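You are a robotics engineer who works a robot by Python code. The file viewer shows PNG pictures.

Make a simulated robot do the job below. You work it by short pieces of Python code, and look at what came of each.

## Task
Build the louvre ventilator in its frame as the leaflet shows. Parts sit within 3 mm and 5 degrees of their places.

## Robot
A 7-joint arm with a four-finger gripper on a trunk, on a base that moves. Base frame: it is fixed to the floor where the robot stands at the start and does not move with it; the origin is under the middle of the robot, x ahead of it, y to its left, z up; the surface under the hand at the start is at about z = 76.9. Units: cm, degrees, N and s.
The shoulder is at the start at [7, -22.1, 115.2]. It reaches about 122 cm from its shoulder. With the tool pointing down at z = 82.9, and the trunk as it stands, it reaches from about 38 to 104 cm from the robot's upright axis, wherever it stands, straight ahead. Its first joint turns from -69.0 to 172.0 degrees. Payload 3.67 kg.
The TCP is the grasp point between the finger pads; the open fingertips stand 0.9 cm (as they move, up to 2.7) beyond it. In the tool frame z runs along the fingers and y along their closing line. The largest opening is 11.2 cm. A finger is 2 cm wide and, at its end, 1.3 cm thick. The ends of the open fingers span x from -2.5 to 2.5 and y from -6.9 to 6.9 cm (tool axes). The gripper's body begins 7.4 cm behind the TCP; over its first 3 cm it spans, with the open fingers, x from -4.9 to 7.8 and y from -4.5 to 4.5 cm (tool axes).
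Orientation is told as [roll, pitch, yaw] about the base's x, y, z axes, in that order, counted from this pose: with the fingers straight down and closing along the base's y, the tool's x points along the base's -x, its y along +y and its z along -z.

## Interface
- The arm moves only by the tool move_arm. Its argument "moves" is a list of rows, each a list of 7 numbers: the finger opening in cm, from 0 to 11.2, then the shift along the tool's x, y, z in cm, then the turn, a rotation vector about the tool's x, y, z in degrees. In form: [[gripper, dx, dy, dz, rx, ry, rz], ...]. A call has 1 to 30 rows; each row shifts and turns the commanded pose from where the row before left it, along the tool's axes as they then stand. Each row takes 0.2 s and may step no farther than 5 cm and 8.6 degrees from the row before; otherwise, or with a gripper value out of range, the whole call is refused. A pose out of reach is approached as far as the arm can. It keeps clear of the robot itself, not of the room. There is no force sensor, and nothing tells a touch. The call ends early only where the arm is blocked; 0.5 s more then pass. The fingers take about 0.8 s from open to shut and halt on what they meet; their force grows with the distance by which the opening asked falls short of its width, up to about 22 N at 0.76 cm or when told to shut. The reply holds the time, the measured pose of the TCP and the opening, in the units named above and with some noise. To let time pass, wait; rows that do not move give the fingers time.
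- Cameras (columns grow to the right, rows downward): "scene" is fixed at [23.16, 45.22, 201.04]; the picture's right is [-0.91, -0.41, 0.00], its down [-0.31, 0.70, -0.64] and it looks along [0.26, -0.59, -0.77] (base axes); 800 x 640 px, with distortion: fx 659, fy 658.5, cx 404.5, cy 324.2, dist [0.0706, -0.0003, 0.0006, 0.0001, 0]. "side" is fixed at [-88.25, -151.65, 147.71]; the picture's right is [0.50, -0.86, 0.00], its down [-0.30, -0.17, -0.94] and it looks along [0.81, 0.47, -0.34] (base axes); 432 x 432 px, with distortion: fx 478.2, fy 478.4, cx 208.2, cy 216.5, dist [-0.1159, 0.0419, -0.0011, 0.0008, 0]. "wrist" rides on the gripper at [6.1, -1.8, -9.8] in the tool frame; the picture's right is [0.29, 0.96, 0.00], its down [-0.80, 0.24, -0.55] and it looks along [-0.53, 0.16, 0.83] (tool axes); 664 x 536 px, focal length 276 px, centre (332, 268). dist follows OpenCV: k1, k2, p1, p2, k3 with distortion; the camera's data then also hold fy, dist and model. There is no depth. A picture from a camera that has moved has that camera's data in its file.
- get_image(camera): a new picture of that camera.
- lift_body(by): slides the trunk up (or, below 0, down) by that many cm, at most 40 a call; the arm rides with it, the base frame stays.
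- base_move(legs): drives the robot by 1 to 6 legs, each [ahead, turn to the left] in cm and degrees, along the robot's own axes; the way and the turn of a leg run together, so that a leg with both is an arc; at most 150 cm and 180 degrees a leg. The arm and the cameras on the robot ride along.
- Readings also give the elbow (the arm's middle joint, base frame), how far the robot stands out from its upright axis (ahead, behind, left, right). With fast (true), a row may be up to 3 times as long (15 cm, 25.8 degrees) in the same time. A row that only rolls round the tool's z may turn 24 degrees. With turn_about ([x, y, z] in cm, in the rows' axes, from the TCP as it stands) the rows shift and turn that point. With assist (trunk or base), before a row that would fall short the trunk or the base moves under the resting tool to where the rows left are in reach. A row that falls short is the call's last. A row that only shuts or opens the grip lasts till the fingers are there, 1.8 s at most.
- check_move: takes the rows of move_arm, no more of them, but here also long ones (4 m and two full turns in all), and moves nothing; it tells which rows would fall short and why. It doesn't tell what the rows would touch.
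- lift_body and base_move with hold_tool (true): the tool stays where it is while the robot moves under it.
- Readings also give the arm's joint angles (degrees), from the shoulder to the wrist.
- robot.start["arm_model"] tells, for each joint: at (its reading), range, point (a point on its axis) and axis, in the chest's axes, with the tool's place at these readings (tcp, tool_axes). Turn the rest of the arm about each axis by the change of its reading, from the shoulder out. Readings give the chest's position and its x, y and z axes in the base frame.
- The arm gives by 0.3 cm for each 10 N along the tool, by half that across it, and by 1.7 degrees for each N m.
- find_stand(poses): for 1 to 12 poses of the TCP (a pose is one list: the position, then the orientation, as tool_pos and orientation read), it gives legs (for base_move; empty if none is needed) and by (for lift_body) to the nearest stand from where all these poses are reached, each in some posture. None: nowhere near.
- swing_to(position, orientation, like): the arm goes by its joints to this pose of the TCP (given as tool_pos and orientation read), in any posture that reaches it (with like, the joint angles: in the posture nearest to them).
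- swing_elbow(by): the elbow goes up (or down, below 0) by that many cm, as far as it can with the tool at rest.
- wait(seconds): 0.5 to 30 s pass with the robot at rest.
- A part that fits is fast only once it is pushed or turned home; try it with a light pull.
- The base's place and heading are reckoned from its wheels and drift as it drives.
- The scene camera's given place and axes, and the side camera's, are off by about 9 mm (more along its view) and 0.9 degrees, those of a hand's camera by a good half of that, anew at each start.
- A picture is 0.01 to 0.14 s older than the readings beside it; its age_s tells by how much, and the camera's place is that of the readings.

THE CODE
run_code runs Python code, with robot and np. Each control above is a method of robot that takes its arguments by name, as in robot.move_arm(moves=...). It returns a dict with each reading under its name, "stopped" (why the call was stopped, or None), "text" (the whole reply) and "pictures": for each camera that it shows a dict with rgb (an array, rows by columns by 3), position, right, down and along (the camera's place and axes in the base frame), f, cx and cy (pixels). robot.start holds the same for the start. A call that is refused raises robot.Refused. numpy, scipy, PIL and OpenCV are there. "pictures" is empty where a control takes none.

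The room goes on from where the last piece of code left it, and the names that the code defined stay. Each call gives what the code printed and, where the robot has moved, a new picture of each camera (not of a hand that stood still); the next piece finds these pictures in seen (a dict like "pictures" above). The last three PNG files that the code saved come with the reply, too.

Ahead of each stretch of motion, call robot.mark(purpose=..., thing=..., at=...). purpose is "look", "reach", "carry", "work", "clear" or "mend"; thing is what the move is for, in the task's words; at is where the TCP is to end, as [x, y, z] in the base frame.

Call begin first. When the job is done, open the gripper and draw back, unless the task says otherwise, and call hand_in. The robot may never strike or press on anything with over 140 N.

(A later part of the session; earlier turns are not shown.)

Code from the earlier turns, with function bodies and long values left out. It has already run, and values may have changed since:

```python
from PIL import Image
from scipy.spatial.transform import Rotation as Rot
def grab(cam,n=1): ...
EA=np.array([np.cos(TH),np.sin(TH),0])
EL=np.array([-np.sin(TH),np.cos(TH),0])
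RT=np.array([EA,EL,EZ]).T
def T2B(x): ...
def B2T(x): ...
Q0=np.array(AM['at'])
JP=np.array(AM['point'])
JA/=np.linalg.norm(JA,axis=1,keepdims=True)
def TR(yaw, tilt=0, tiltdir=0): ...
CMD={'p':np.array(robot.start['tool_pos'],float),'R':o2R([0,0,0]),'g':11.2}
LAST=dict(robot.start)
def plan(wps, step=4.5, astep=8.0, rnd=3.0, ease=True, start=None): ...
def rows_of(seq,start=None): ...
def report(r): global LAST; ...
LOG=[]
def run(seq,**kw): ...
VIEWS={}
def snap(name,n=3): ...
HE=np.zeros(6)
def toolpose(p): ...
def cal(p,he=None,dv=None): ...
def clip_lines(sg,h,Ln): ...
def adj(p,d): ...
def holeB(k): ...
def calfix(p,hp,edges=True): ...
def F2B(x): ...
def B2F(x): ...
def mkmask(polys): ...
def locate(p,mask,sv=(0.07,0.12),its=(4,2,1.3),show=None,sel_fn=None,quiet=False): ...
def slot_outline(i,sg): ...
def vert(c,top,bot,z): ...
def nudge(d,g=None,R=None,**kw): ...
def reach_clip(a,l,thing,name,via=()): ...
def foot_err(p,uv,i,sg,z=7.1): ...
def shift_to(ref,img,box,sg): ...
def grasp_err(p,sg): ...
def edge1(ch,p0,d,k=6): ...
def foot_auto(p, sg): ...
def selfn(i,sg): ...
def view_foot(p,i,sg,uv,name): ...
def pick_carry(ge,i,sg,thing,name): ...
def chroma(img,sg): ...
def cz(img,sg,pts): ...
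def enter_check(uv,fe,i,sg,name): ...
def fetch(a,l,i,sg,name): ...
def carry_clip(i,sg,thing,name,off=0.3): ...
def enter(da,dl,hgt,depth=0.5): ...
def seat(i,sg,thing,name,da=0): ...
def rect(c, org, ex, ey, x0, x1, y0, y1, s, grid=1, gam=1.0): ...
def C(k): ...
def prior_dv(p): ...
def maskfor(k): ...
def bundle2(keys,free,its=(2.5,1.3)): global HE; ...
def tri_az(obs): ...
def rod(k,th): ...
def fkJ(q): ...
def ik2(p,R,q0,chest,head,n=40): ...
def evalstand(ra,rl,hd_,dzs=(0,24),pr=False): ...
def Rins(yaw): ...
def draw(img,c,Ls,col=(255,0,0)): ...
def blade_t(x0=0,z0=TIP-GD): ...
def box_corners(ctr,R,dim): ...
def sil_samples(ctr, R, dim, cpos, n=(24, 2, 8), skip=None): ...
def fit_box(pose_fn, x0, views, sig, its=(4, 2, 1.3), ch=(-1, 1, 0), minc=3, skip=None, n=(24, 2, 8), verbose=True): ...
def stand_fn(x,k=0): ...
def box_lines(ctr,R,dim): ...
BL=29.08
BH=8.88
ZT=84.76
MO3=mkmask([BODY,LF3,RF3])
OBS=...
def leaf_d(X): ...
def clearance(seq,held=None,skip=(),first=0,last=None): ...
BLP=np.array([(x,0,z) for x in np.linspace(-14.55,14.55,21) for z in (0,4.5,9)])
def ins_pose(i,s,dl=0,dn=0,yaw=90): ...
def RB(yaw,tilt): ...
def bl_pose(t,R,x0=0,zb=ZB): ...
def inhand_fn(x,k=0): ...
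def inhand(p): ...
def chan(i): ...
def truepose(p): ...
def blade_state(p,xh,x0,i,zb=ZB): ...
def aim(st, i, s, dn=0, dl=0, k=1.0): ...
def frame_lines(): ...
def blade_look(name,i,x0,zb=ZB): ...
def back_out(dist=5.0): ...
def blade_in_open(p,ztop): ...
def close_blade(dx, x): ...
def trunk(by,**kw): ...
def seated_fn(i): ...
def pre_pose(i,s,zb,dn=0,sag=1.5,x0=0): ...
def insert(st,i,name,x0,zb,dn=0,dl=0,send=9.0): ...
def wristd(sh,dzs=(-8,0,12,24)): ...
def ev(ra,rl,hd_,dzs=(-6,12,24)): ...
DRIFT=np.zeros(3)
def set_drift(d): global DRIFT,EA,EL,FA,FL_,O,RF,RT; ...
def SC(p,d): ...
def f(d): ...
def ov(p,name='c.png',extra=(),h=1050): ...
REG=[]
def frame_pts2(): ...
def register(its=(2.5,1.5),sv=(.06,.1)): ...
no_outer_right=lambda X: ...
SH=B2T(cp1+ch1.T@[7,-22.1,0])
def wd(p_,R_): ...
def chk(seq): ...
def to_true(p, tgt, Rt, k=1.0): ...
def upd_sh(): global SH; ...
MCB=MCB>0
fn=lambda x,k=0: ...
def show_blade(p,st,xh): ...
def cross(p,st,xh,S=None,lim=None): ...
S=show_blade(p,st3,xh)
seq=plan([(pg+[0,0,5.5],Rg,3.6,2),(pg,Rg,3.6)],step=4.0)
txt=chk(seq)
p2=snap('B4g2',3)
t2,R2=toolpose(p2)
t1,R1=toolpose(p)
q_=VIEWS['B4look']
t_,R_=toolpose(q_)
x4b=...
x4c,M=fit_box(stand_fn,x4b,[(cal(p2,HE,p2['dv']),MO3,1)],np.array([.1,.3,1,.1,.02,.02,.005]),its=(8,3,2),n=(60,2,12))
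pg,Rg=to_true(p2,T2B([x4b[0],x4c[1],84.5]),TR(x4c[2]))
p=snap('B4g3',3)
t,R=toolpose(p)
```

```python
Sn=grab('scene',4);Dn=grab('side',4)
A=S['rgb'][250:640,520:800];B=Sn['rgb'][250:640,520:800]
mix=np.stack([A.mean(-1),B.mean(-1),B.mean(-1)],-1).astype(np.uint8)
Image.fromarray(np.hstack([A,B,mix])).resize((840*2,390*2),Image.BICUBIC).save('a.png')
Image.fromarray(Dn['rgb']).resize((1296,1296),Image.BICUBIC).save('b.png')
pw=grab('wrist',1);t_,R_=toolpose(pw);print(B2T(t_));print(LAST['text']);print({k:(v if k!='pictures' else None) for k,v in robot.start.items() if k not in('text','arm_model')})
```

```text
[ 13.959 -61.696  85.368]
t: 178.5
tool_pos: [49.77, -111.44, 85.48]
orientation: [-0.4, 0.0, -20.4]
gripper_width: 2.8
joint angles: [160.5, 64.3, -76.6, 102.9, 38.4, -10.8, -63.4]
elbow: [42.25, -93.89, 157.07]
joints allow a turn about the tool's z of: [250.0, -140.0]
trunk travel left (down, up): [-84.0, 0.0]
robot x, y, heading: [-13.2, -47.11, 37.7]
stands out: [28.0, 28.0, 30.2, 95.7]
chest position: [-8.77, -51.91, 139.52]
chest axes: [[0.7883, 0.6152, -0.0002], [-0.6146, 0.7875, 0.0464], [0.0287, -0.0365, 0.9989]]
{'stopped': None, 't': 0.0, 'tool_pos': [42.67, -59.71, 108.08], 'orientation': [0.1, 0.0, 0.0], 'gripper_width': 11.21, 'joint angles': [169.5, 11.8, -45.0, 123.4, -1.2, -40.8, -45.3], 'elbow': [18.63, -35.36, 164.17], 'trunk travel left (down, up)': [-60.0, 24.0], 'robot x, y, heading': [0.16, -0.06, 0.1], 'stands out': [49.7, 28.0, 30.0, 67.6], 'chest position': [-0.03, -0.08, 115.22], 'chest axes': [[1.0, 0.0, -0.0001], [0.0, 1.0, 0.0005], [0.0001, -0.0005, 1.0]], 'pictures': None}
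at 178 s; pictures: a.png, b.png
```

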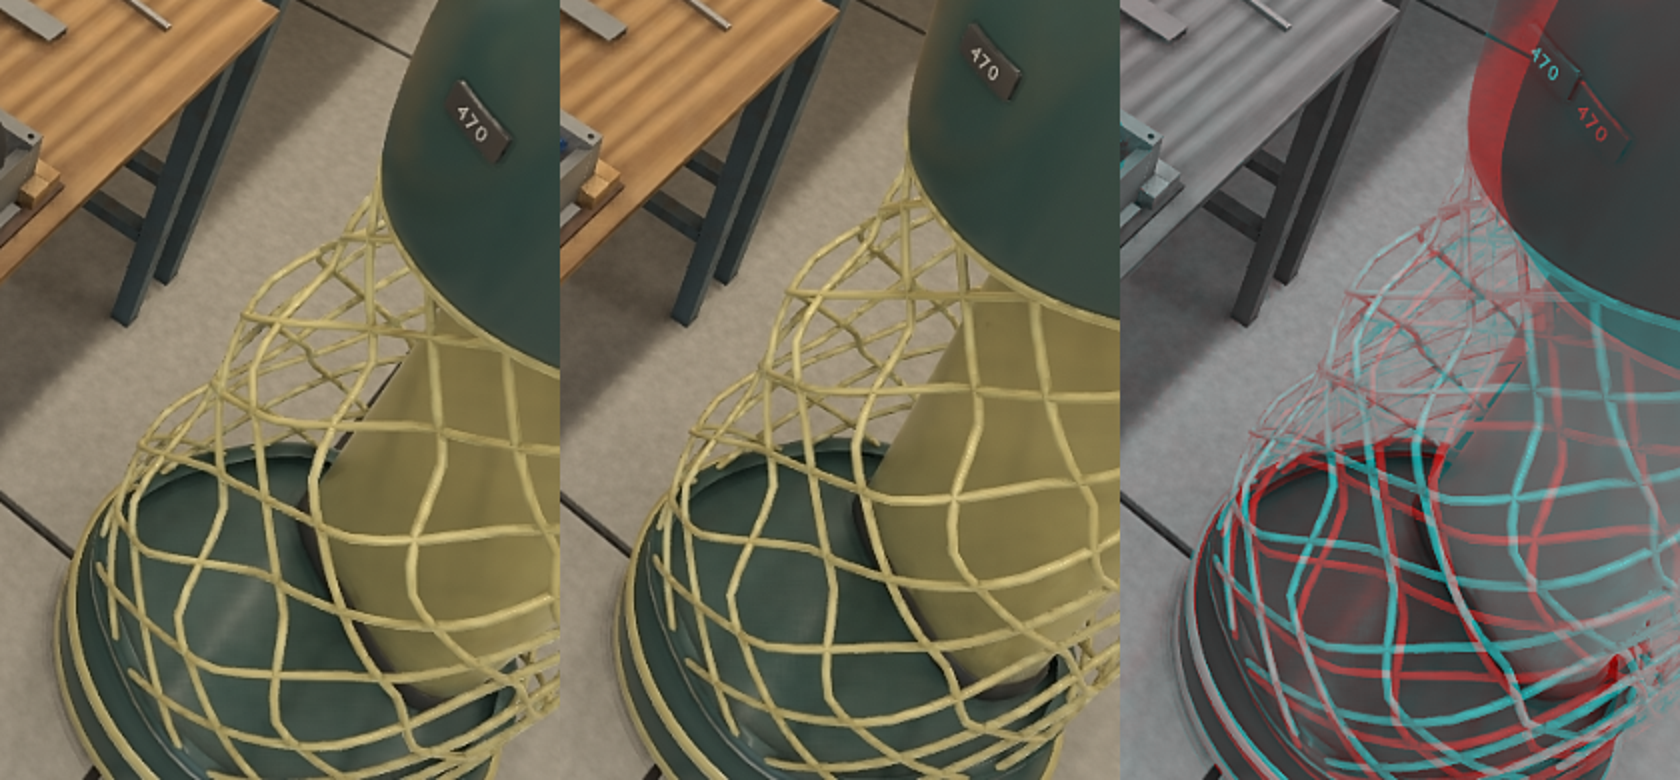

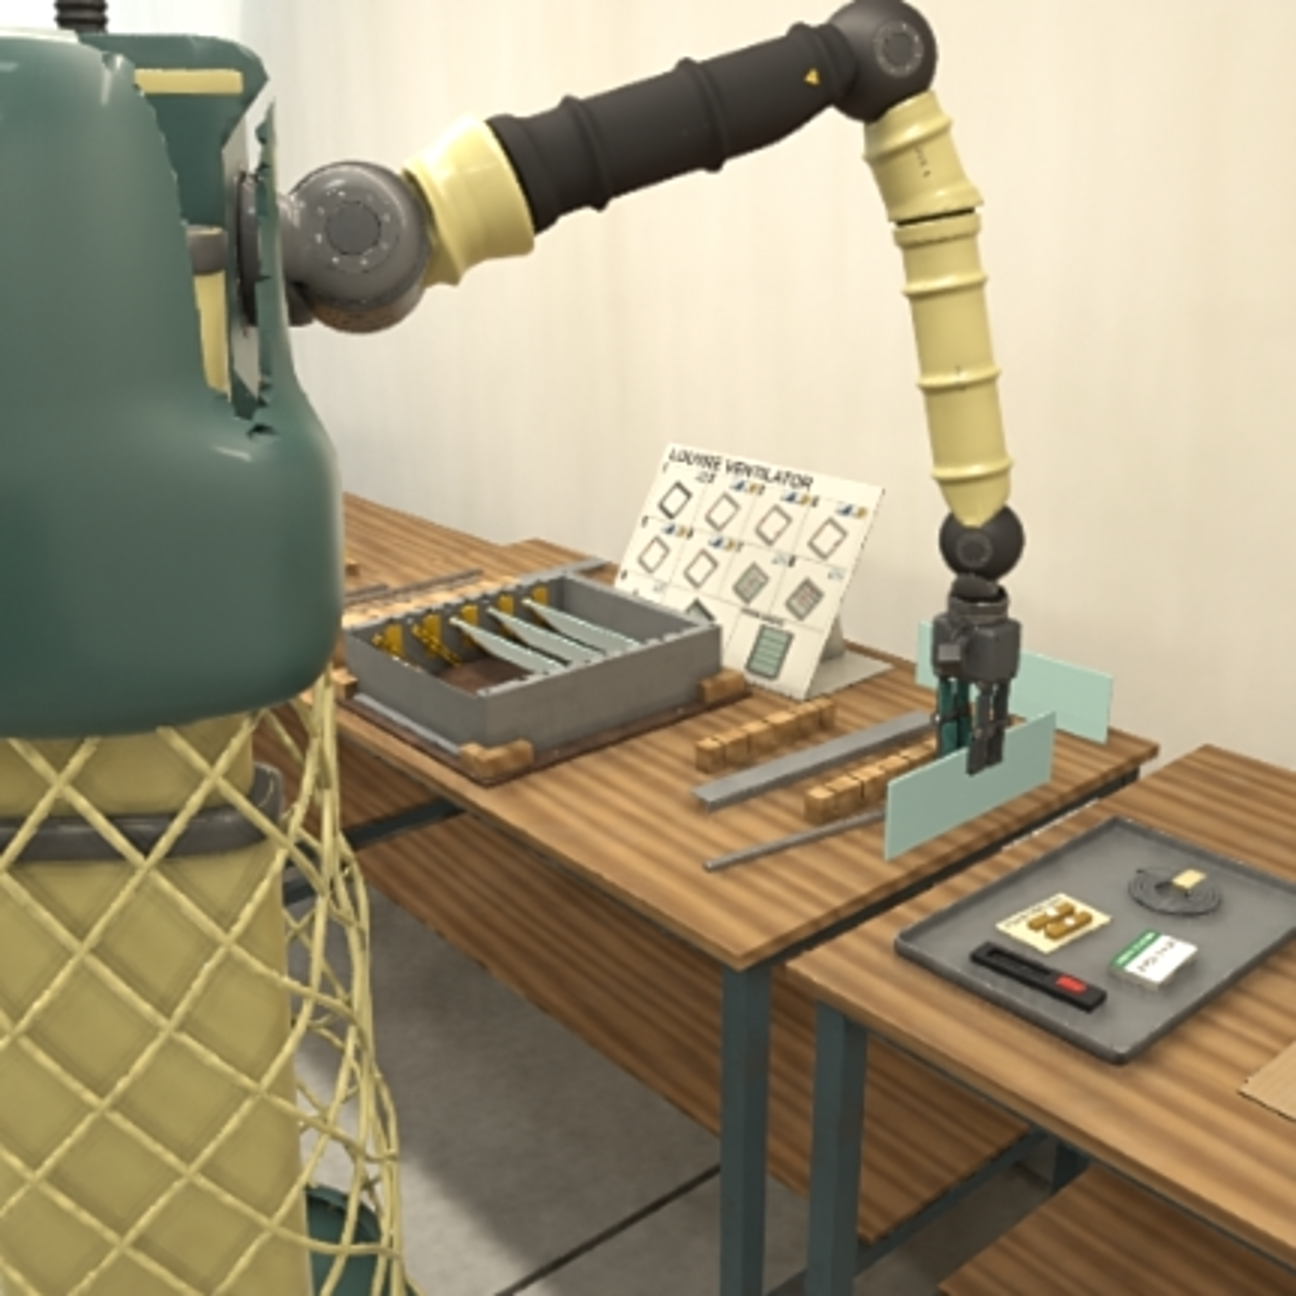

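```python
for L_,c_ in LOG:
    ax=np.array(L_['chest axes']);so=L_['stands out']
    if so[0]>85 or so[3]>62 or L_['t']>145 or abs(ax[1,2])>.002 or abs(ax[0,2])>.002:
        h=np.radians(L_['robot x, y, heading'][2]);Q_=rod([0,0,1],-h);b_=np.r_[L_['robot x, y, heading'][:2],0]
        print(L_['t'],'out',so,'tcp',np.round(Q_@(np.array(L_['tool_pos'])-b_)),'elb',np.round(Q_@(np.array(L_['elbow'])-b_)),'pitch %.2f roll %.2f'%(np.degrees(-ax[0,2]),np.degrees(ax[1,2])),'chest',np.round(Q_@(np.array(L_['chest position'])-b_),2))
```

```text
2.9 out [82.8, 28.0, 30.0, 67.6] tcp [ 77. -61.  98.] elb [ 34. -46. 152.] pitch 0.01 roll 0.03 chest [ -0.17  -0.03 115.26]
22.7 out [50.7, 28.0, 30.0, 65.6] tcp [ 44. -59.  94.] elb [ 28. -43. 158.] pitch -0.01 roll 0.02 chest [ -0.14  -0.05 115.21]
24.0 out [50.6, 28.0, 30.0, 65.7] tcp [ 43. -59.  92.] elb [ 29. -43. 157.] pitch 0.01 roll 0.05 chest [ -0.23  -0.04 115.01]
25.2 out [50.6, 28.0, 30.0, 65.7] tcp [ 43. -59.  89.] elb [ 31. -46. 155.] pitch -0.00 roll 0.05 chest [ -0.24  -0.04 115.01]
25.9 out [50.7, 28.0, 30.0, 65.6] tcp [ 44. -59.  89.] elb [ 31. -46. 155.] pitch -0.00 roll 0.04 chest [ -0.24  -0.03 115.01]
43.8 out [56.7, 28.0, 30.0, 67.7] tcp [ 49. -61.  94.] elb [ 30. -43. 157.] pitch 0.01 roll 0.03 chest [ -0.09   0.06 115.3 ]
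45.3 out [56.6, 28.0, 30.0, 67.9] tcp [ 49. -61.  92.] elb [ 31. -44. 156.] pitch -0.00 roll 0.05 chest [ -0.11   0.02 115.3 ]
46.4 out [56.5, 28.0, 30.0, 68.0] tcp [ 49. -61.  89.] elb [ 33. -46. 154.] pitch 0.02 roll 0.05 chest [ -0.08   0.03 115.3 ]
46.9 out [56.5, 28.0, 30.0, 68.0] tcp [ 49. -61.  89.] elb [ 33. -46. 154.] pitch 0.01 roll 0.03 chest [ -0.09   0.05 115.3 ]
65.0 out [62.6, 28.0, 30.0, 69.8] tcp [ 55. -63.  94.] elb [ 34. -44. 154.] pitch -0.00 roll 0.03 chest [ -0.17  -0.04 115.15]
66.5 out [62.4, 28.0, 30.0, 70.1] tcp [ 55. -63.  93.] elb [ 34. -45. 154.] pitch 0.01 roll 0.03 chest [ -0.16  -0.05 115.14]
68.0 out [62.4, 28.0, 30.0, 70.1] tcp [ 55. -63.  89.] elb [ 35. -46. 152.] pitch 0.01 roll 0.05 chest [ -0.18   0.04 115.28]
68.8 out [62.5, 28.0, 30.0, 70.0] tcp [ 55. -63.  89.] elb [ 35. -46. 152.] pitch 0.01 roll 0.03 chest [ -0.19   0.06 115.29]
81.9 out [85.1, 28.0, 30.0, 30.0] tcp [ 79. -21.  86.] elb [ 49. -16. 145.] pitch 0.01 roll 0.01 chest [ -0.24   0.08 115.33]
82.3 out [85.1, 28.0, 30.0, 30.0] tcp [ 78. -22.  86.] elb [ 49. -15. 145.] pitch 0.01 roll 0.02 chest [ -0.24   0.05 115.33]
87.1 out [68.1, 28.0, 30.0, 72.0] tcp [ 61. -65.  94.] elb [ 36. -45. 152.] pitch 0.02 roll 0.04 chest [ -0.1   -0.06 115.29]
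88.5 out [68.3, 28.0, 30.0, 72.2] tcp [ 61. -65.  93.] elb [ 37. -45. 151.] pitch 0.02 roll 0.05 chest [ -0.1   -0.07 115.29]
89.7 out [68.4, 28.0, 30.0, 72.1] tcp [ 61. -65.  89.] elb [ 38. -46. 149.] pitch -0.00 roll 0.04 chest [ -0.13  -0.07 115.3 ]
90.5 out [68.4, 28.0, 30.0, 72.0] tcp [ 61. -65.  89.] elb [ 38. -46. 149.] pitch 0.02 roll 0.04 chest [ -0.09  -0.06 115.29]
94.6 out [91.2, 28.0, 30.0, 33.5] tcp [ 85. -28.  86.] elb [ 51. -21. 142.] pitch 0.01 roll 0.02 chest [ -0.1   -0.03 115.25]
95.6 out [91.3, 28.0, 30.0, 33.5] tcp [ 85. -28.  86.] elb [ 51. -21. 142.] pitch 0.01 roll 0.01 chest [ -0.1   -0.01 115.25]
105.6 out [92.4, 28.0, 30.0, 30.0] tcp [ 86. -24.  86.] elb [ 52. -18. 141.] pitch 0.03 roll 0.01 chest [ -0.21   0.08 115.19]
106.8 out [92.4, 28.0, 30.0, 30.0] tcp [ 86. -24.  86.] elb [ 52. -18. 142.] pitch 0.01 roll 0.01 chest [ -0.24   0.08 115.19]
111.4 out [74.4, 28.0, 30.0, 74.0] tcp [ 67. -67.  94.] elb [ 39. -45. 148.] pitch 0.02 roll 0.03 chest [ -0.04  -0.01 115.2 ]
112.8 out [74.2, 28.0, 30.0, 74.1] tcp [ 67. -67.  93.] elb [ 39. -46. 148.] pitch 0.01 roll 0.05 chest [ -0.05  -0.04 115.2 ]
114.3 out [74.1, 28.0, 30.0, 74.2] tcp [ 67. -67.  89.] elb [ 41. -47. 146.] pitch 0.01 roll 0.05 chest [ -0.04  -0.04 115.2 ]
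115.1 out [74.2, 28.0, 30.0, 74.2] tcp [ 67. -67.  89.] elb [ 41. -47. 146.] pitch 0.02 roll 0.05 chest [ -0.04  -0.04 115.2 ]
118.8 out [89.0, 28.0, 30.0, 36.9] tcp [ 82. -31.  85.] elb [ 51. -23. 143.] pitch 0.02 roll 0.02 chest [ -0.04   0.02 115.25]
119.5 out [88.9, 28.0, 30.0, 37.2] tcp [ 82. -31.  85.] elb [ 51. -23. 143.] pitch 0.01 roll 0.01 chest [ -0.04   0.04 115.25]
146.5 out [44.8, 28.0, 30.0, 60.9] tcp [ 38. -53.  92.] elb [ 33. -51. 162.] pitch 0.02 roll 0.02 chest [ -0.15   0.01 127.33]
158.8 out [45.1, 28.0, 30.0, 73.9] tcp [  9. -51.  89.] elb [ 37. -64. 148.] pitch 0.01 roll 0.03 chest [  0.63  -0.2  139.24]
159.9 out [43.7, 28.0, 30.0, 75.5] tcp [  9. -51.  85.] elb [ 36. -66. 144.] pitch 0.01 roll 0.03 chest [  0.5   -0.12 138.79]
160.9 out [43.6, 28.0, 30.0, 75.5] tcp [  9. -51.  84.] elb [ 35. -66. 144.] pitch -0.00 roll 0.03 chest [  0.48  -0.12 138.78]
163.8 out [58.0, 28.0, 30.0, 52.2] tcp [ 42. -46.  98.] elb [ 50. -36. 167.] pitch 0.01 roll 0.05 chest [  0.59  -0.17 139.33]
166.3 out [65.0, 28.0, 30.0, 39.7] tcp [ 49. -36.  93.] elb [ 57. -11. 152.] pitch 0.02 roll 0.01 chest [  0.59  -0.09 139.52]
168.7 out [66.2, 28.0, 30.0, 42.5] tcp [ 51. -39.  89.] elb [ 59. -16. 148.] pitch 0.02 roll 0.02 chest [  0.58  -0.13 139.14]
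170.3 out [66.5, 28.0, 30.0, 46.8] tcp [ 54. -43.  84.] elb [ 59. -20. 144.] pitch -0.02 roll -0.01 chest [  0.55  -0.07 139.4 ]
171.1 out [66.6, 28.0, 30.0, 47.4] tcp [ 54. -43.  84.] elb [ 60. -20. 144.] pitch -0.01 roll 0.01 chest [  0.56  -0.14 139.4 ]
175.5 out [28.0, 28.0, 30.0, 83.7] tcp [ 11. -78.  94.] elb [ 12. -67. 165.] pitch 0.01 roll 0.95 chest [  0.53  -2.39 139.26]
177.2 out [28.0, 28.0, 30.1, 97.9] tcp [ 10. -91.  84.] elb [ 16. -72. 153.] pitch -0.01 roll 1.58 chest [  0.48  -3.91 139.42]
178.5 out [28.0, 28.0, 30.2, 95.7] tcp [ 10. -89.  85.] elb [ 15. -71. 157.] pitch 0.01 roll 2.66 chest [  0.57  -6.51 139.52]
at 178 s; pictures: none, as the robot has not moved
```

```python
RBT=np.array([-66.98,-23.03])
def elbow_of(q):
    R=np.eye(3);t=np.zeros(3)
    for i in range(3):
        Ri=rod(JA[i],np.radians(q[i]-Q0[i]));t=R@(JP[i]-Ri@JP[i])+t;R=R@Ri
    return R@JP[3]+t
def mom(q):
    a,b,J=fkJ(q);e=elbow_of(q);w=a-b[:,2]*22.15;s_=np.array([7,-22.1,0]);h_=a-b[:,2]*10
    return (.45*(s_+e)/2+.3*(e+w)/2+.25*h_)[:2]
for L_,c_ in LOG[-12:]+[l for l in LOG if l[0]['t'] in (106.8,115.1,94.6)]: print(L_['t'],np.round(mom(np.array(L_['joint angles']))),end='; ')
print()
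PS3={'B4':([14.9,-62.3,84.6],TR(0)),'B3':([43,-46,85.5],TR(92)),'B3up':([36,-46,96],TR(92)),'barR':([0,-53,79],TR(0)),'capR':([12,-41,79],TR(0)),'bar':([-9,0,88],TR(90)),
 'pre-1':([-17.8,-.4,92.7],RB(90,46.5)),'in-1':([-8.8,-.4,83.7],RB(90,46.5)),'pre-2':([-24,-.4,92.7],RB(90,46.5)),'in-2':([-19,-.4,87.5],RB(90,46.5))}
def ev2(rb,h,dz,P=PS3):
    o={}
    for k,(p_,R_) in P.items():
        q0=np.array([130,15,-30,110,10,0,-40.])
        q,e,m=ik2(T2B(p_),R_,q0,T2B([rb[0],rb[1],115.2+dz]),h-20.1+DRIFT[2],40)
        print('  ',k,'err %.1f margin %d'%(e,m),np.round(q).astype(int).tolist(),'M',np.round(mom(q)),'elb',np.round(elbow_of(q)))
for h in (22,30): print(h);ev2(RBT,h,12)
```

```text
146.5 [ 30. -45.]; 158.8 [ 18. -49.]; 159.9 [ 18. -50.]; 160.9 [ 18. -50.]; 163.8 [ 36. -36.]; 166.3 [ 40. -20.]; 168.7 [ 41. -23.]; 170.3 [ 43. -26.]; 171.1 [ 43. -26.]; 175.5 [ 10. -60.]; 177.2 [ 11. -67.]; 178.5 [ 11. -65.]; 94.6 [ 55. -24.]; 106.8 [ 55. -21.]; 115.1 [ 44. -49.]; 
22
   B4 err 0.0 margin 47 [123, 29, -26, 94, 18, -25, -32] M [ 43. -50.] elb [ 46. -49.  21.]
   B3 err 0.0 margin 34 [96, 25, -4, 36, 1, -59, -95] M [ 59. -46.] elb [ 54. -44.   2.]
   B3up err 0.0 margin 48 [117, 26, -7, 64, -7, -51, -92] M [ 55. -46.] elb [ 50. -45.  18.]
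   barR err 0.0 margin 28 [123, 29, -19, 116, 19, -3, -32] M [ 39. -44.] elb [ 46. -49.  22.]
   capR err 0.0 margin 37 [116, 14, -15, 101, 26, -16, -22] M [ 48. -37.] elb [ 53. -36.  19.]
   bar err 0.0 margin 8 [128, -15, 15, 112, -10, -15, -38] M [45. -8.] elb [48. -8. 28.]
   pre-1 err 0.0 margin 9 [123, -14, 38, 131, 61, 70, -100] M [38. -5.] elb [51. -8. 25.]
   in-1 err 0.0 margin 9 [114, -13, 26, 120, 51, 64, -100] M [43. -7.] elb [54. -9. 17.]
   pre-2 err 0.0 margin 7 [120, -16, 43, 133, 64, 77, -97] M [36. -4.] elb [51. -6. 22.]
   in-2 err 0.0 margin 8 [115, -15, 36, 128, 57, 74, -98] M [39. -5.] elb [53. -7. 18.]
30
   B4 err 0.0 margin 42 [128, 37, -33, 97, 18, -24, -35] M [ 37. -56.] elb [ 41. -55.  22.]
   B3 err 0.0 margin 43 [102, 34, -5, 45, -2, -55, -96] M [ 54. -54.] elb [ 50. -52.   5.]
   B3up err 0.0 margin 47 [123, 34, -12, 69, -9, -48, -92] M [ 49. -53.] elb [ 45. -52.  20.]
   barR err 0.0 margin 26 [128, 39, -27, 118, 17, -1, -33] M [ 34. -50.] elb [ 40. -56.  22.]
   capR err 0.0 margin 39 [119, 24, -19, 104, 26, -13, -25] M [ 44. -44.] elb [ 50. -44.  20.]
   bar err 0.0 margin 13 [129, -10, 9, 117, -4, -11, -43] M [ 45. -13.] elb [ 49. -13.  29.]
   pre-1 err 0.0 margin 9 [125, -12, 32, 134, 61, 67, -93] M [38. -8.] elb [50. -9. 26.]
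   in-1 err 0.0 margin 11 [115, -11, 20, 124, 51, 62, -93] M [ 43. -11.] elb [ 54. -11.  19.]
   pre-2 err 0.0 margin 7 [122, -14, 38, 137, 65, 75, -91] M [36. -7.] elb [51. -8. 24.]
   in-2 err 0.0 margin 10 [117, -13, 30, 132, 58, 72, -91] M [39. -8.] elb [53. -9. 20.]
at 178 s; pictures: none, as the robot has not moved
```

```python
end=T2B([4.5,-8.5,107])
s1=[(CMD['p']+[0,0,1.2]+RT@[0,-.25,0],CMD['R'],3.8),(CMD['p']+[0,0,3.4]+RT@[0,-.25,0],CMD['R'],4.0)]
seq=s1+plan([(s1[-1][0]+[0,0,4],CMD['R'],3.6,3),(T2B([3,-42,97]),TR(15),3.6,8),(end,TR(43),3.6)],start=dict(p=s1[-1][0],R=s1[-1][1],g=4.0),step=3.4)
txt=chk(seq);print(len(seq),txt);assert txt.startswith('every')
robot.mark(purpose='mend',thing='robot tilted by the side reach: pull the arm in',at=list(end))
def tilt():
    ax=np.array(LAST['chest axes']);print('pitch %.2f roll %.2f'%(np.degrees(-ax[0,2]),np.degrees(ax[1,2])),'M',np.round(mom(np.array(LAST['joint angles']))),LAST['chest position'],LAST['robot x, y, heading'])
run(seq);tilt()
```

```text
22 every row is in reach
t 184.1 T [  4.408  -8.738 107.15 ] err [-0.092 -0.238  0.15 ] rot [ 0.157  0.419 -0.257] g 3.55 q [139, 16, -32, 124, 37, -17, -55] chest 139.27 
pitch 0.02 roll 0.05 M [ 37. -41.] [-12.56, -46.88, 139.27] [-13.21, -47.1, 37.7]
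at 184 s; pictures: scene, wrist, side
```

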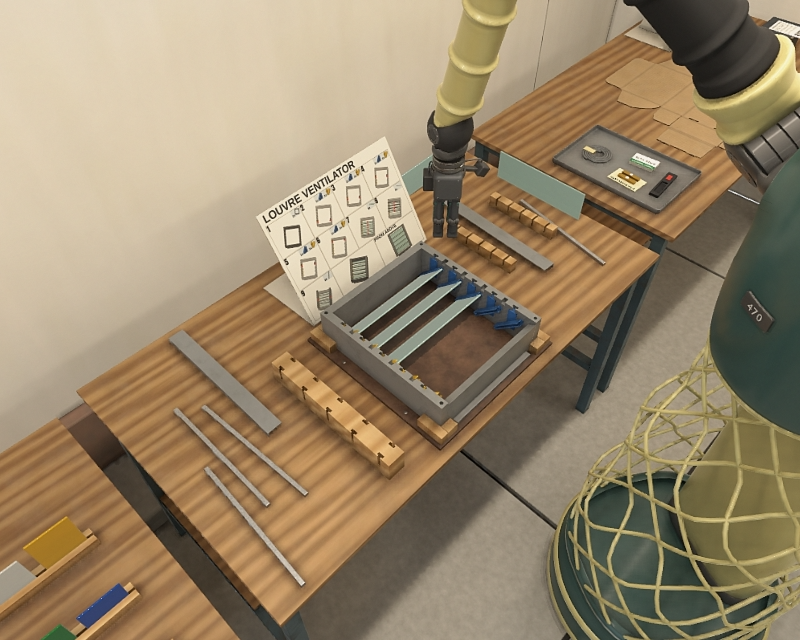

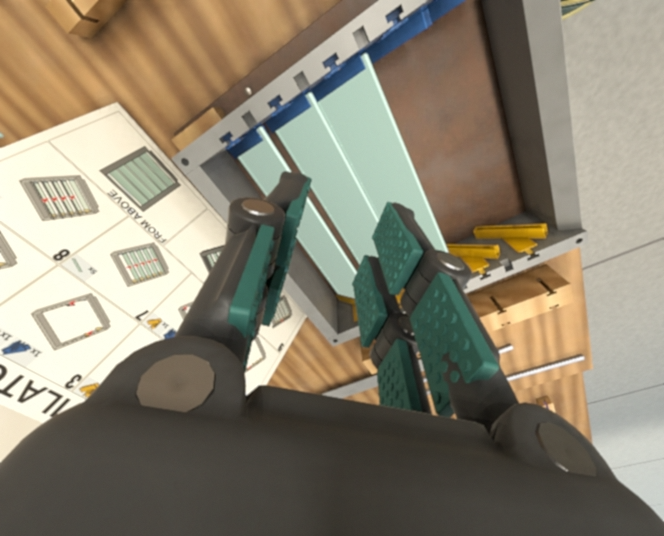

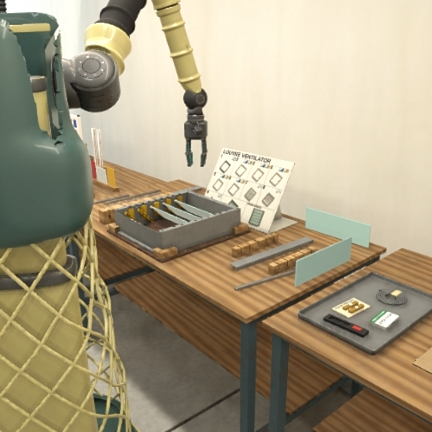

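```python
p=snap('level',4);t,R=locate(p,MO3,sv=(.2,.3),its=(5,3,1.5));print(prior_dv(p))
robot.mark(purpose='mend',thing='robot tilted by the side reach: lower the trunk and face the blades',at=list(T2B([3,-55,95])))
trunk(-12);tilt()
def as_if(rb,h):
    # maps poses seen from the stand (rb,h) to the same poses relative to the present stand
    cp=B2T(LAST['chest position']);ax=np.array(LAST['chest axes'])[0];h0=np.degrees(np.arctan2(ax@EL,ax@EA));Q_=rod([0,0,1],np.radians(h0-h))
    return lambda p_,R_:(T2B(Q_@(np.array(p_,float)-[rb[0],rb[1],0])+[cp[0],cp[1],0]),Q_@R_)
for rb,h in (((-63.7,-25.4),23),((-62,-24),21),((-65.5,-27),26)):
    m_=as_if(rb,h)
    path=[([14.9,-62.3,90],TR(0)),([14.9,-62.3,84.6],TR(0)),([12,-58,97],TR(0)),([-3,-12,97.6],RB(90,8)),([-15,-2,96.5],RB(90,38)),([-19.5,-.4,94.5],RB(90,46.5)),PS3['pre-1'],PS3['in-1'],([-15,-.4,90],RB(90,46.5)),([0,-30,96],RB(90,10)),([43,-46,91],TR(92)),PS3['B3'],PS3['B3up'],([-3,-12,97.6],RB(90,8)),([-21,-2,96],RB(90,38)),([-25,-.4,94.3],RB(90,46.5)),PS3['pre-2'],PS3['in-2']]
    print(rb,h,robot.check_move(moves=rows_of([m_(*w)+(0,) for w in path[:9]]))['text'],'|',robot.check_move(moves=rows_of([m_(*w)+(0,) for w in path[9:]]))['text'])
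```

```text
locate n 255 med 0.21 dv [-0.045  0.244 -0.006 -0.036  0.116  0.161] true-cmd [ 0.006 -0.174  0.173] [ 0.16   0.455 -0.143]
[-0.069  0.133 -0.036 -0.036  0.006  0.049]
t 186.2 T [ 4.381 -8.695 95.32 ] err [-0.119 -0.195  0.32 ] rot [ 0.152  0.277 -0.257] g 3.55 q [139, 16, -32, 124, 38, -18, -55] chest 127.26 
pitch -0.00 roll 0.02 M [ 37. -41.] [-12.63, -46.75, 127.26] [-13.21, -47.1, 37.7]
(-63.7, -25.4) 23 every row is in reach | every row is in reach
(-62, -24) 21 every row is in reach | every row is in reach
(-65.5, -27) 26 every row is in reach | every row is in reach
at 186 s; pictures: scene, wrist, side
```

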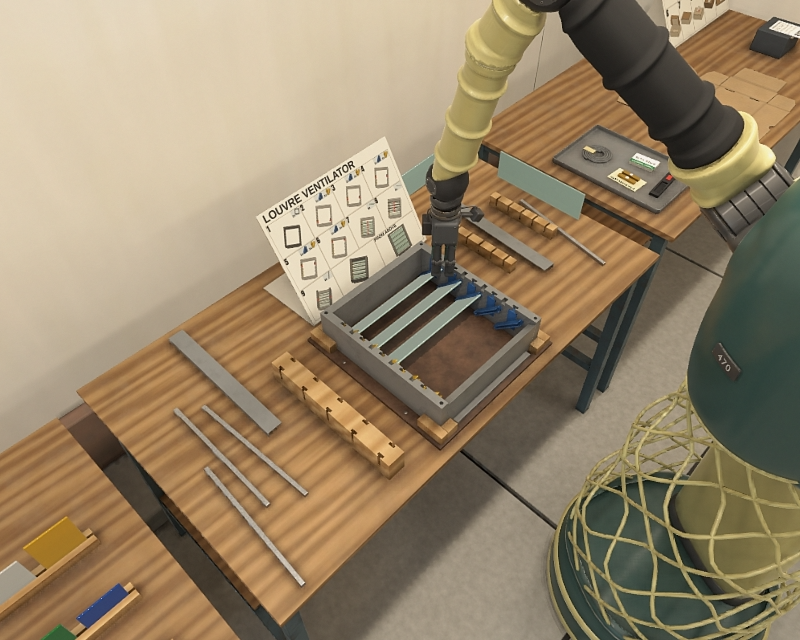

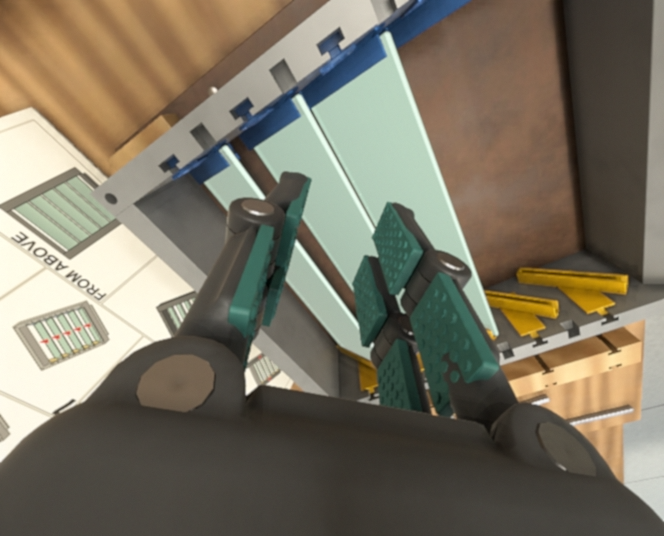

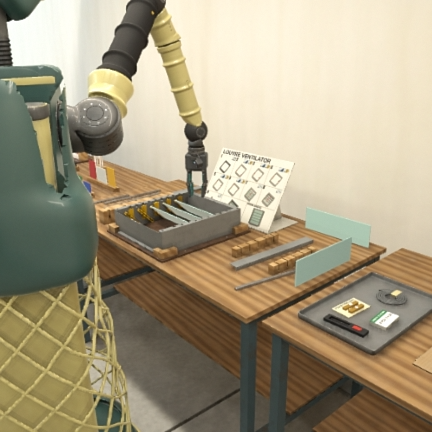

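```python
def drive(legs):
    ch0=np.array(LAST['chest axes']);cp0=np.array(LAST['chest position'])
    r=robot.base_move(legs=legs);ch1=np.array(r['chest axes']);cp1=np.array(r['chest position'])
    Q_=rod([0,0,1],np.arctan2(ch1[0,1],ch1[0,0])-np.arctan2(ch0[0,1],ch0[0,0]))
    CMD['p']=Q_@(CMD['p']-[cp0[0],cp0[1],0])+[cp1[0],cp1[1],0];CMD['R']=Q_@CMD['R'];report(r);tilt();upd_sh()
    print('robot',B2T(cp1),np.degrees(np.arctan2(ch1[0]@EL,ch1[0]@EA)),'shoulder',SH);REG.clear();return r
r=drive([[-6,0],[0,-35.5],[7,0]])
p=snap('B4look2',4);p['dv']=prior_dv(p)
x4b,M=fit_box(stand_fn,[14.85,-62.3,.13,ZT,BL,BH,.4],[(cal(p,HE,p['dv']),MO3,1)],np.array([1,1,1,.05,.02,.02,.005]),its=(12,7,4,2,1.3),n=(40,2,20))
ov(p,extra=box_lines(*stand_fn(x4b)))
```

```text
t 189.7 T [  3.284 -54.567  95.04 ] err [-0.009  0.037  0.04 ] rot [ 0.354  0.353 -0.299] g 3.55 q [139, 16, -32, 124, 38, -18, -55] chest 127.37 
pitch 0.10 roll 0.06 M [ 37. -41.] [-10.46, -50.47, 127.37] [-10.41, -50.04, 3.3]
robot [-63.732 -25.664 127.37 ] 23.65369183666971 shoulder [-48.454 -43.098 127.333]
fit [ 15.14  -62.018   0.538  84.786  29.08    8.887   0.403] sd [0.015 0.018 0.085 0.048 0.02  0.02  0.005] [(53, 0.07)]
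at 190 s; pictures: scene, wrist, side, c.png
```

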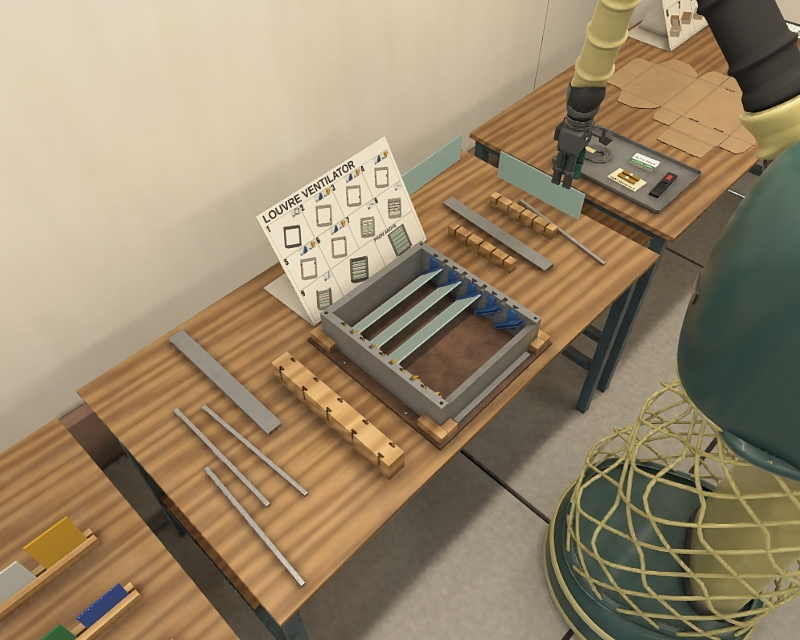

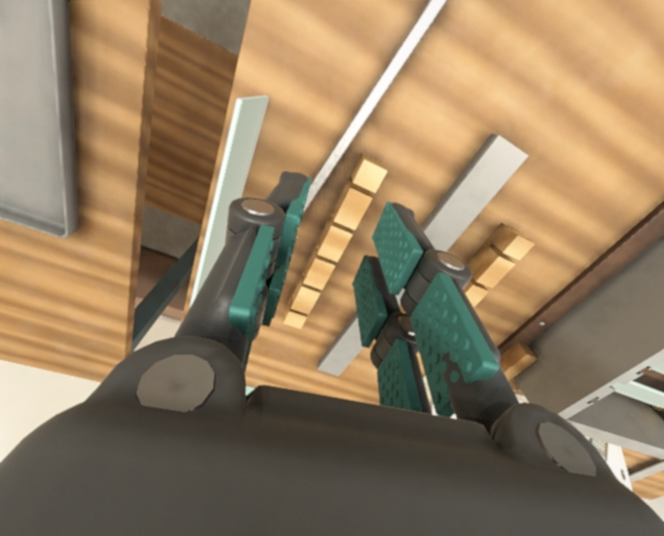

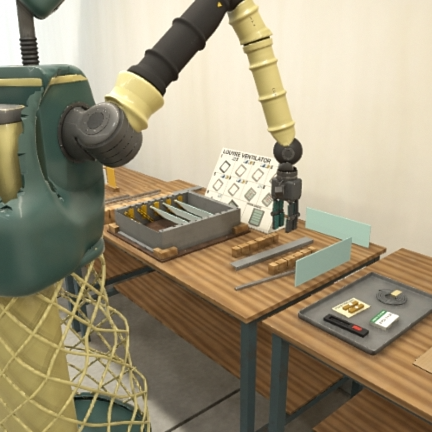

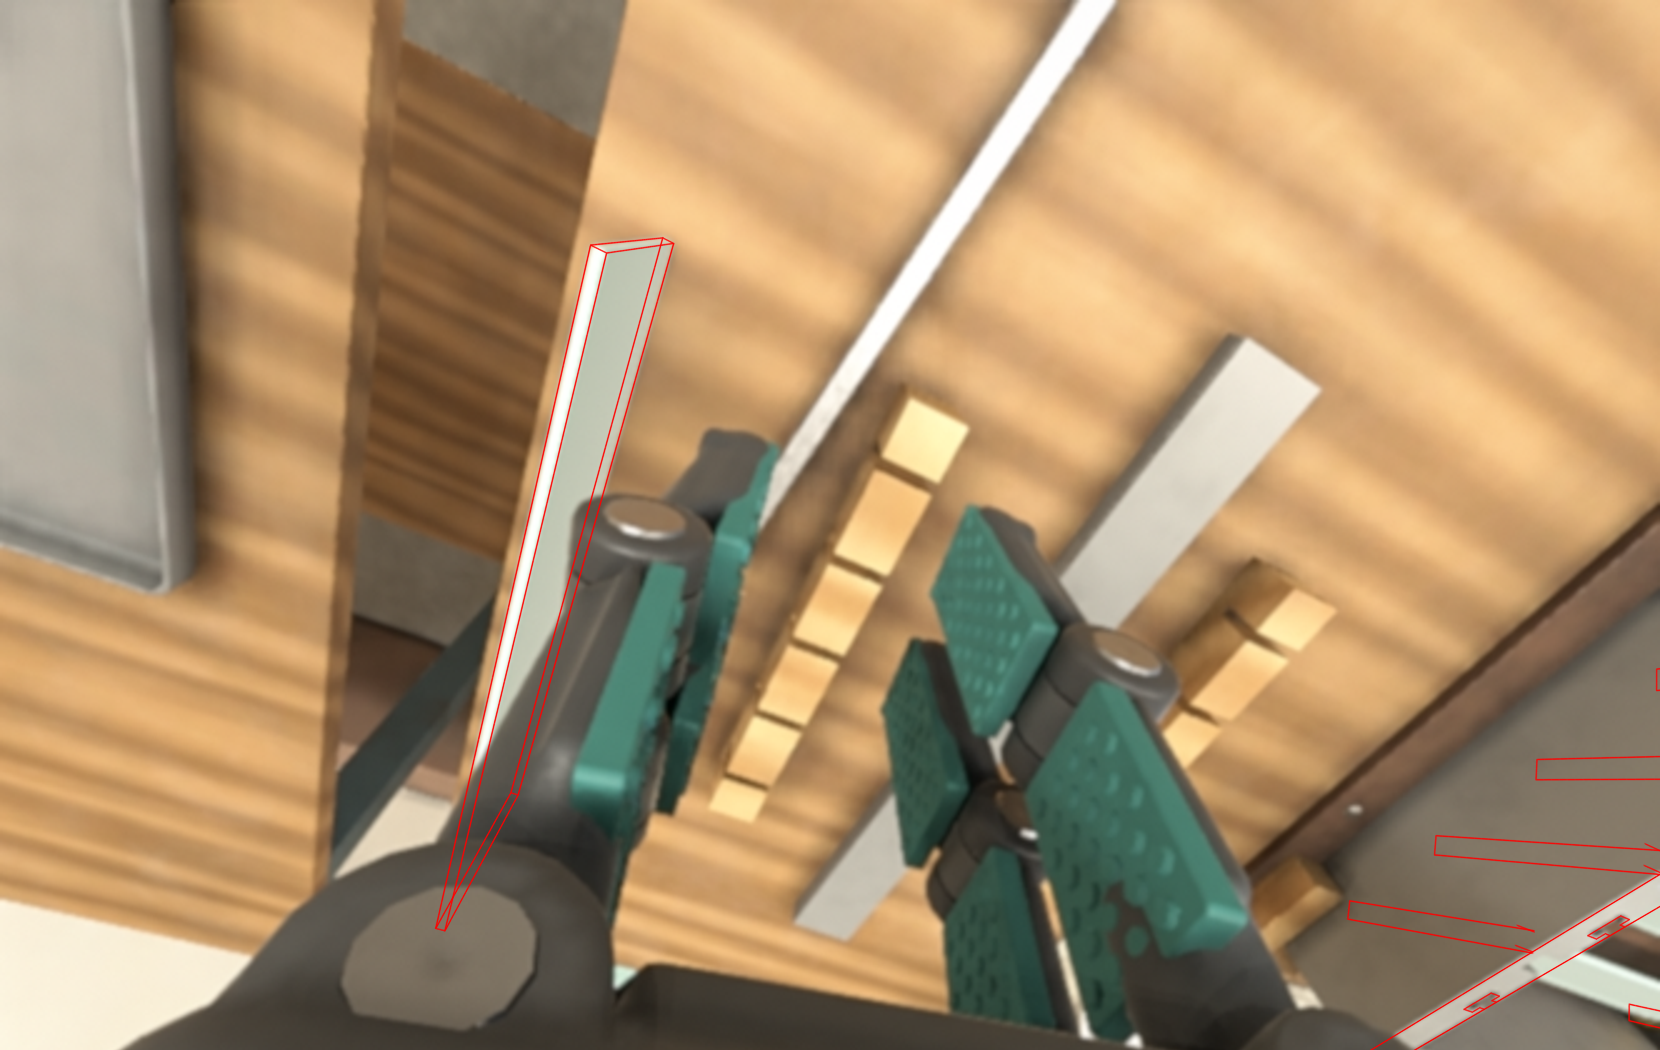

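```python
def level(lim=.15):
    ax=np.array(LAST['chest axes']);tilt();return max(abs(ax[0,2]),abs(ax[1,2]))<np.radians(lim)
g4=T2B([x4b[0],x4b[1],84.6])
robot.mark(purpose='reach',thing='fourth glass blade',at=list(g4))
pg,Rg=to_true(p,g4,TR(x4b[2]));pg[2]=84.6-.25
seq=plan([(pg+[0,0,5.8],Rg,3.6,2),(pg+[0,0,4.0],Rg,3.6)],step=3.2)
txt=chk(seq);assert txt.startswith('every'),txt
run(seq);assert level()
p=snap('B4pre',3);p['dv']=prior_dv(p)
x4c,M=fit_box(stand_fn,x4b,[(cal(p,HE,p['dv']),MO3,1)],np.array([.3,.3,1,.03,.02,.02,.005]),its=(6,3,2),n=(60,2,12))
pg,Rg=to_true(p,T2B([x4b[0],x4c[1],84.6]),TR(x4c[2]))
run([(pg+[0,0,2.6],Rg,3.6),(pg+[0,0,.8],Rg,3.6),(pg,Rg,3.6)]);level()
p=snap('B4g',3);p['dv']=prior_dv(p);t,R=truepose(p);print(B2T(t),Rot.from_matrix(R@TR(0).T).as_rotvec(degrees=True)@RT)
xo=blade_in_open(p,t[2]-ZT)
q_=VIEWS['B4pre'];ov(q_,extra=box_lines(*stand_fn(x4c)))
```

```text
t 192.2 T [ 14.987 -61.912  88.51 ] err [-0.18   0.167  0.16 ] rot [ 0.394  0.404 -0.223] g 3.55 q [125, 21, -34, 102, 39, -27, -49] chest 127.17 
pitch 0.02 roll 0.03 M [ 43. -47.] [-10.43, -50.51, 127.17] [-10.46, -50.05, 3.3]
fit [ 14.717 -62.016   0.518  84.809  29.079   8.9     0.412] sd [0.155 0.005 0.023 0.028 0.02  0.02  0.004] [(114, 0.12)]
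t 193.2 T [ 15.215 -61.923  84.44 ] err [-0.131  0.194 -0.042] rot [ 0.105  0.184 -0.162] g 3.55 q [122, 23, -31, 101, 39, -24, -49] chest 127.17 
pitch 0.02 roll 0.04 M [ 43. -47.] [-10.43, -50.52, 127.17] [-10.46, -50.05, 3.3]
[ 15.156 -61.912  84.451] [-0.237 -0.201  0.562]
fit [-0.161  0.106  0.384] sd [0.005 0.019 0.03 ] [(153, 0.07)]
at 193 s; pictures: scene, wrist, side, c.png
```

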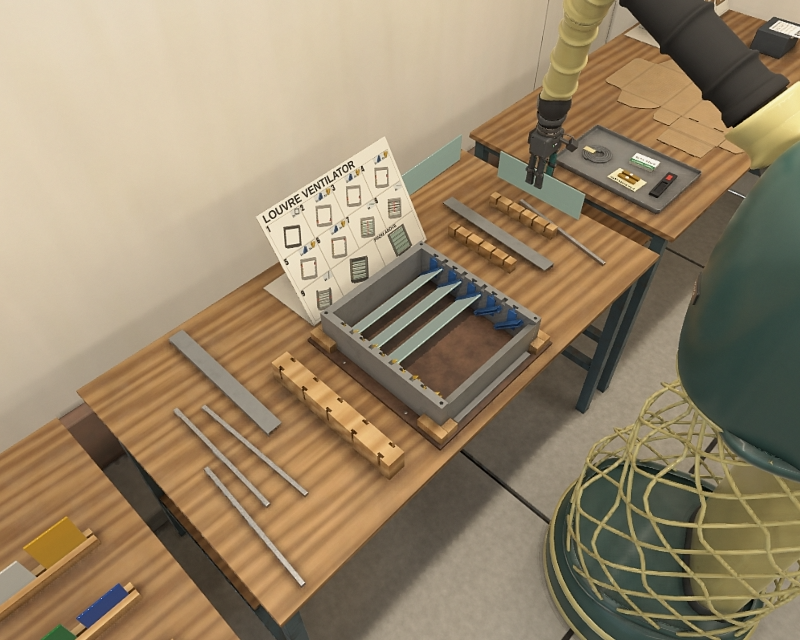

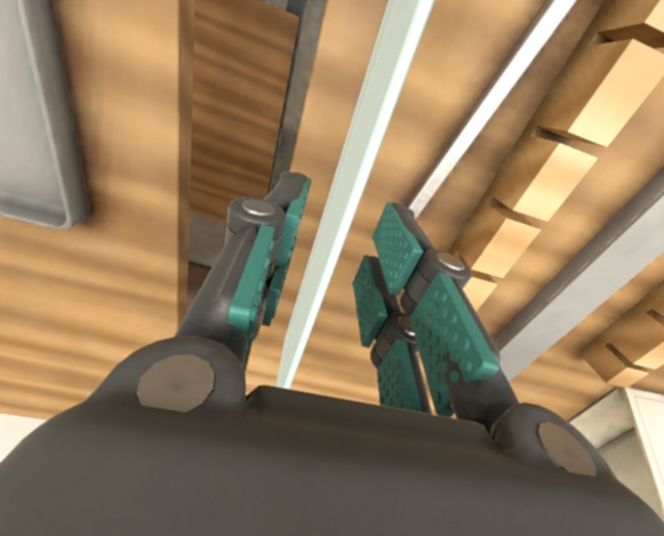

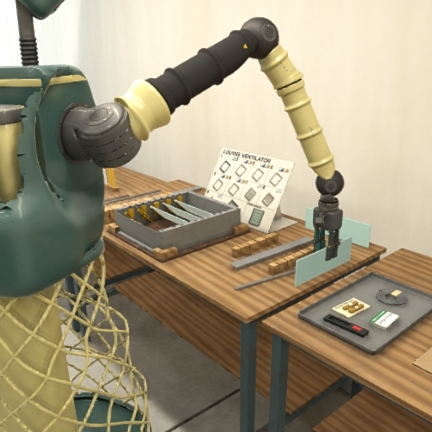

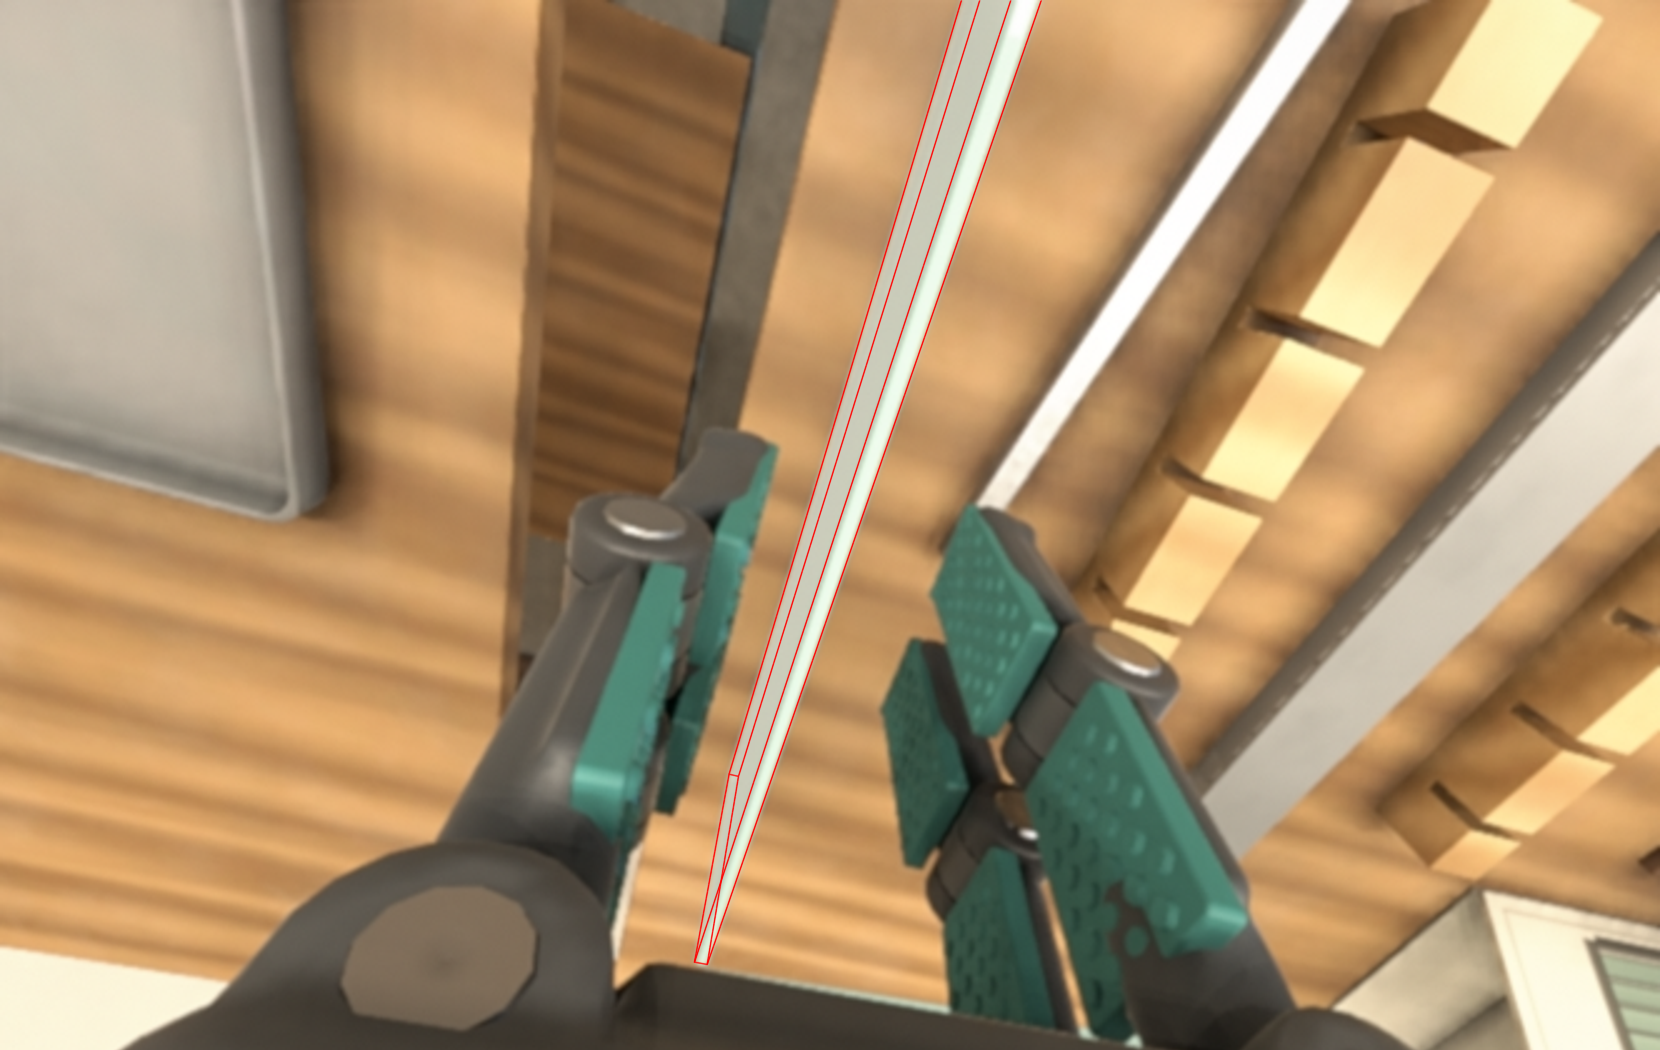

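```python
close_blade(0,xo)
p=snap('B4c',3);p['dv']=prior_dv(p);t,R=truepose(p);xh=inhand(p);tg,_=truepose(VIEWS['B4g'])
x0=float((T2B([x4b[0],x4c[1],t[2]])-(t+tg)/2)@R[:,0]);zb=float((t[2]+tg[2])/2-(ZT-BH));print(B2T(t),x0,zb)
assert .3<LAST['gripper_width']<.55
i=-1;OBS.pop('B4',None);upd_sh()
pq,RQ=pre_pose(i,-3.7,zb,x0=x0)
look=T2B([-8,-12,97.6])
seqA=plan([(CMD['p']+[0,0,7.0],CMD['R'],0,3),(T2B([8,-50,97.6]),RB(20,0),0,6),(T2B([-2,-30,97.6]),RB(62,2),0,6),(look,RB(90,12),0)],step=4.0)
w_=[round(float(wd(*s_[:2])),1) for s_ in seqA];txt=chk(seqA);cl=clearance(seqA,BLP,first=2);print(min(w_),len(seqA),txt,cl)
assert min(w_)>39.5 and txt.startswith('every') and min(v[0] for v in cl.values())>1.8
robot.mark(purpose='carry',thing='fourth glass blade',at=list(pq))
run(seqA);level()
p=snap('B4look3',4);p['dv']=prior_dv(p);REG.append((p,MCB,None));register(its=(6,3,1.5));ov(p)
```

```text
t 194.0 T [ 15.13  -61.955  84.6  ] err [-0.217  0.324  0.117] rot [ 0.305  0.185 -0.455] g 0.41 q [122, 23, -31, 101, 39, -24, -49] chest 127.17 
fit [ 0.038 -0.013 -0.043  0.4  ] sd [0.01  0.072 0.069 0.01 ] [(59, 0.06)]
[ 15.106 -62.024  84.585] -0.008485304508625557 8.638034721418379
47.2 17 every row is in reach {'frame': (2.7, 11), 'comb2': (5.7, 3)}
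t 200.0 T [ -8.039 -11.766  98.14 ] err [-0.039  0.234  0.54 ] rot [ 0.4    0.199 -0.256] g 0.41 q [141, -2, 18, 131, -85, -17, 32] chest 127.22 
pitch 0.01 roll 0.03 M [ 39. -16.] [-10.45, -50.49, 127.22] [-10.14, -50.26, 3.1]
 view 0 238 0.21 [-0.     0.     0.039 -0.187  0.043 -0.   ]
drift [-0.415 -0.928 -0.244] sd [0.065 0.062 0.101]
at 200 s; pictures: scene, wrist, side, c.png
```

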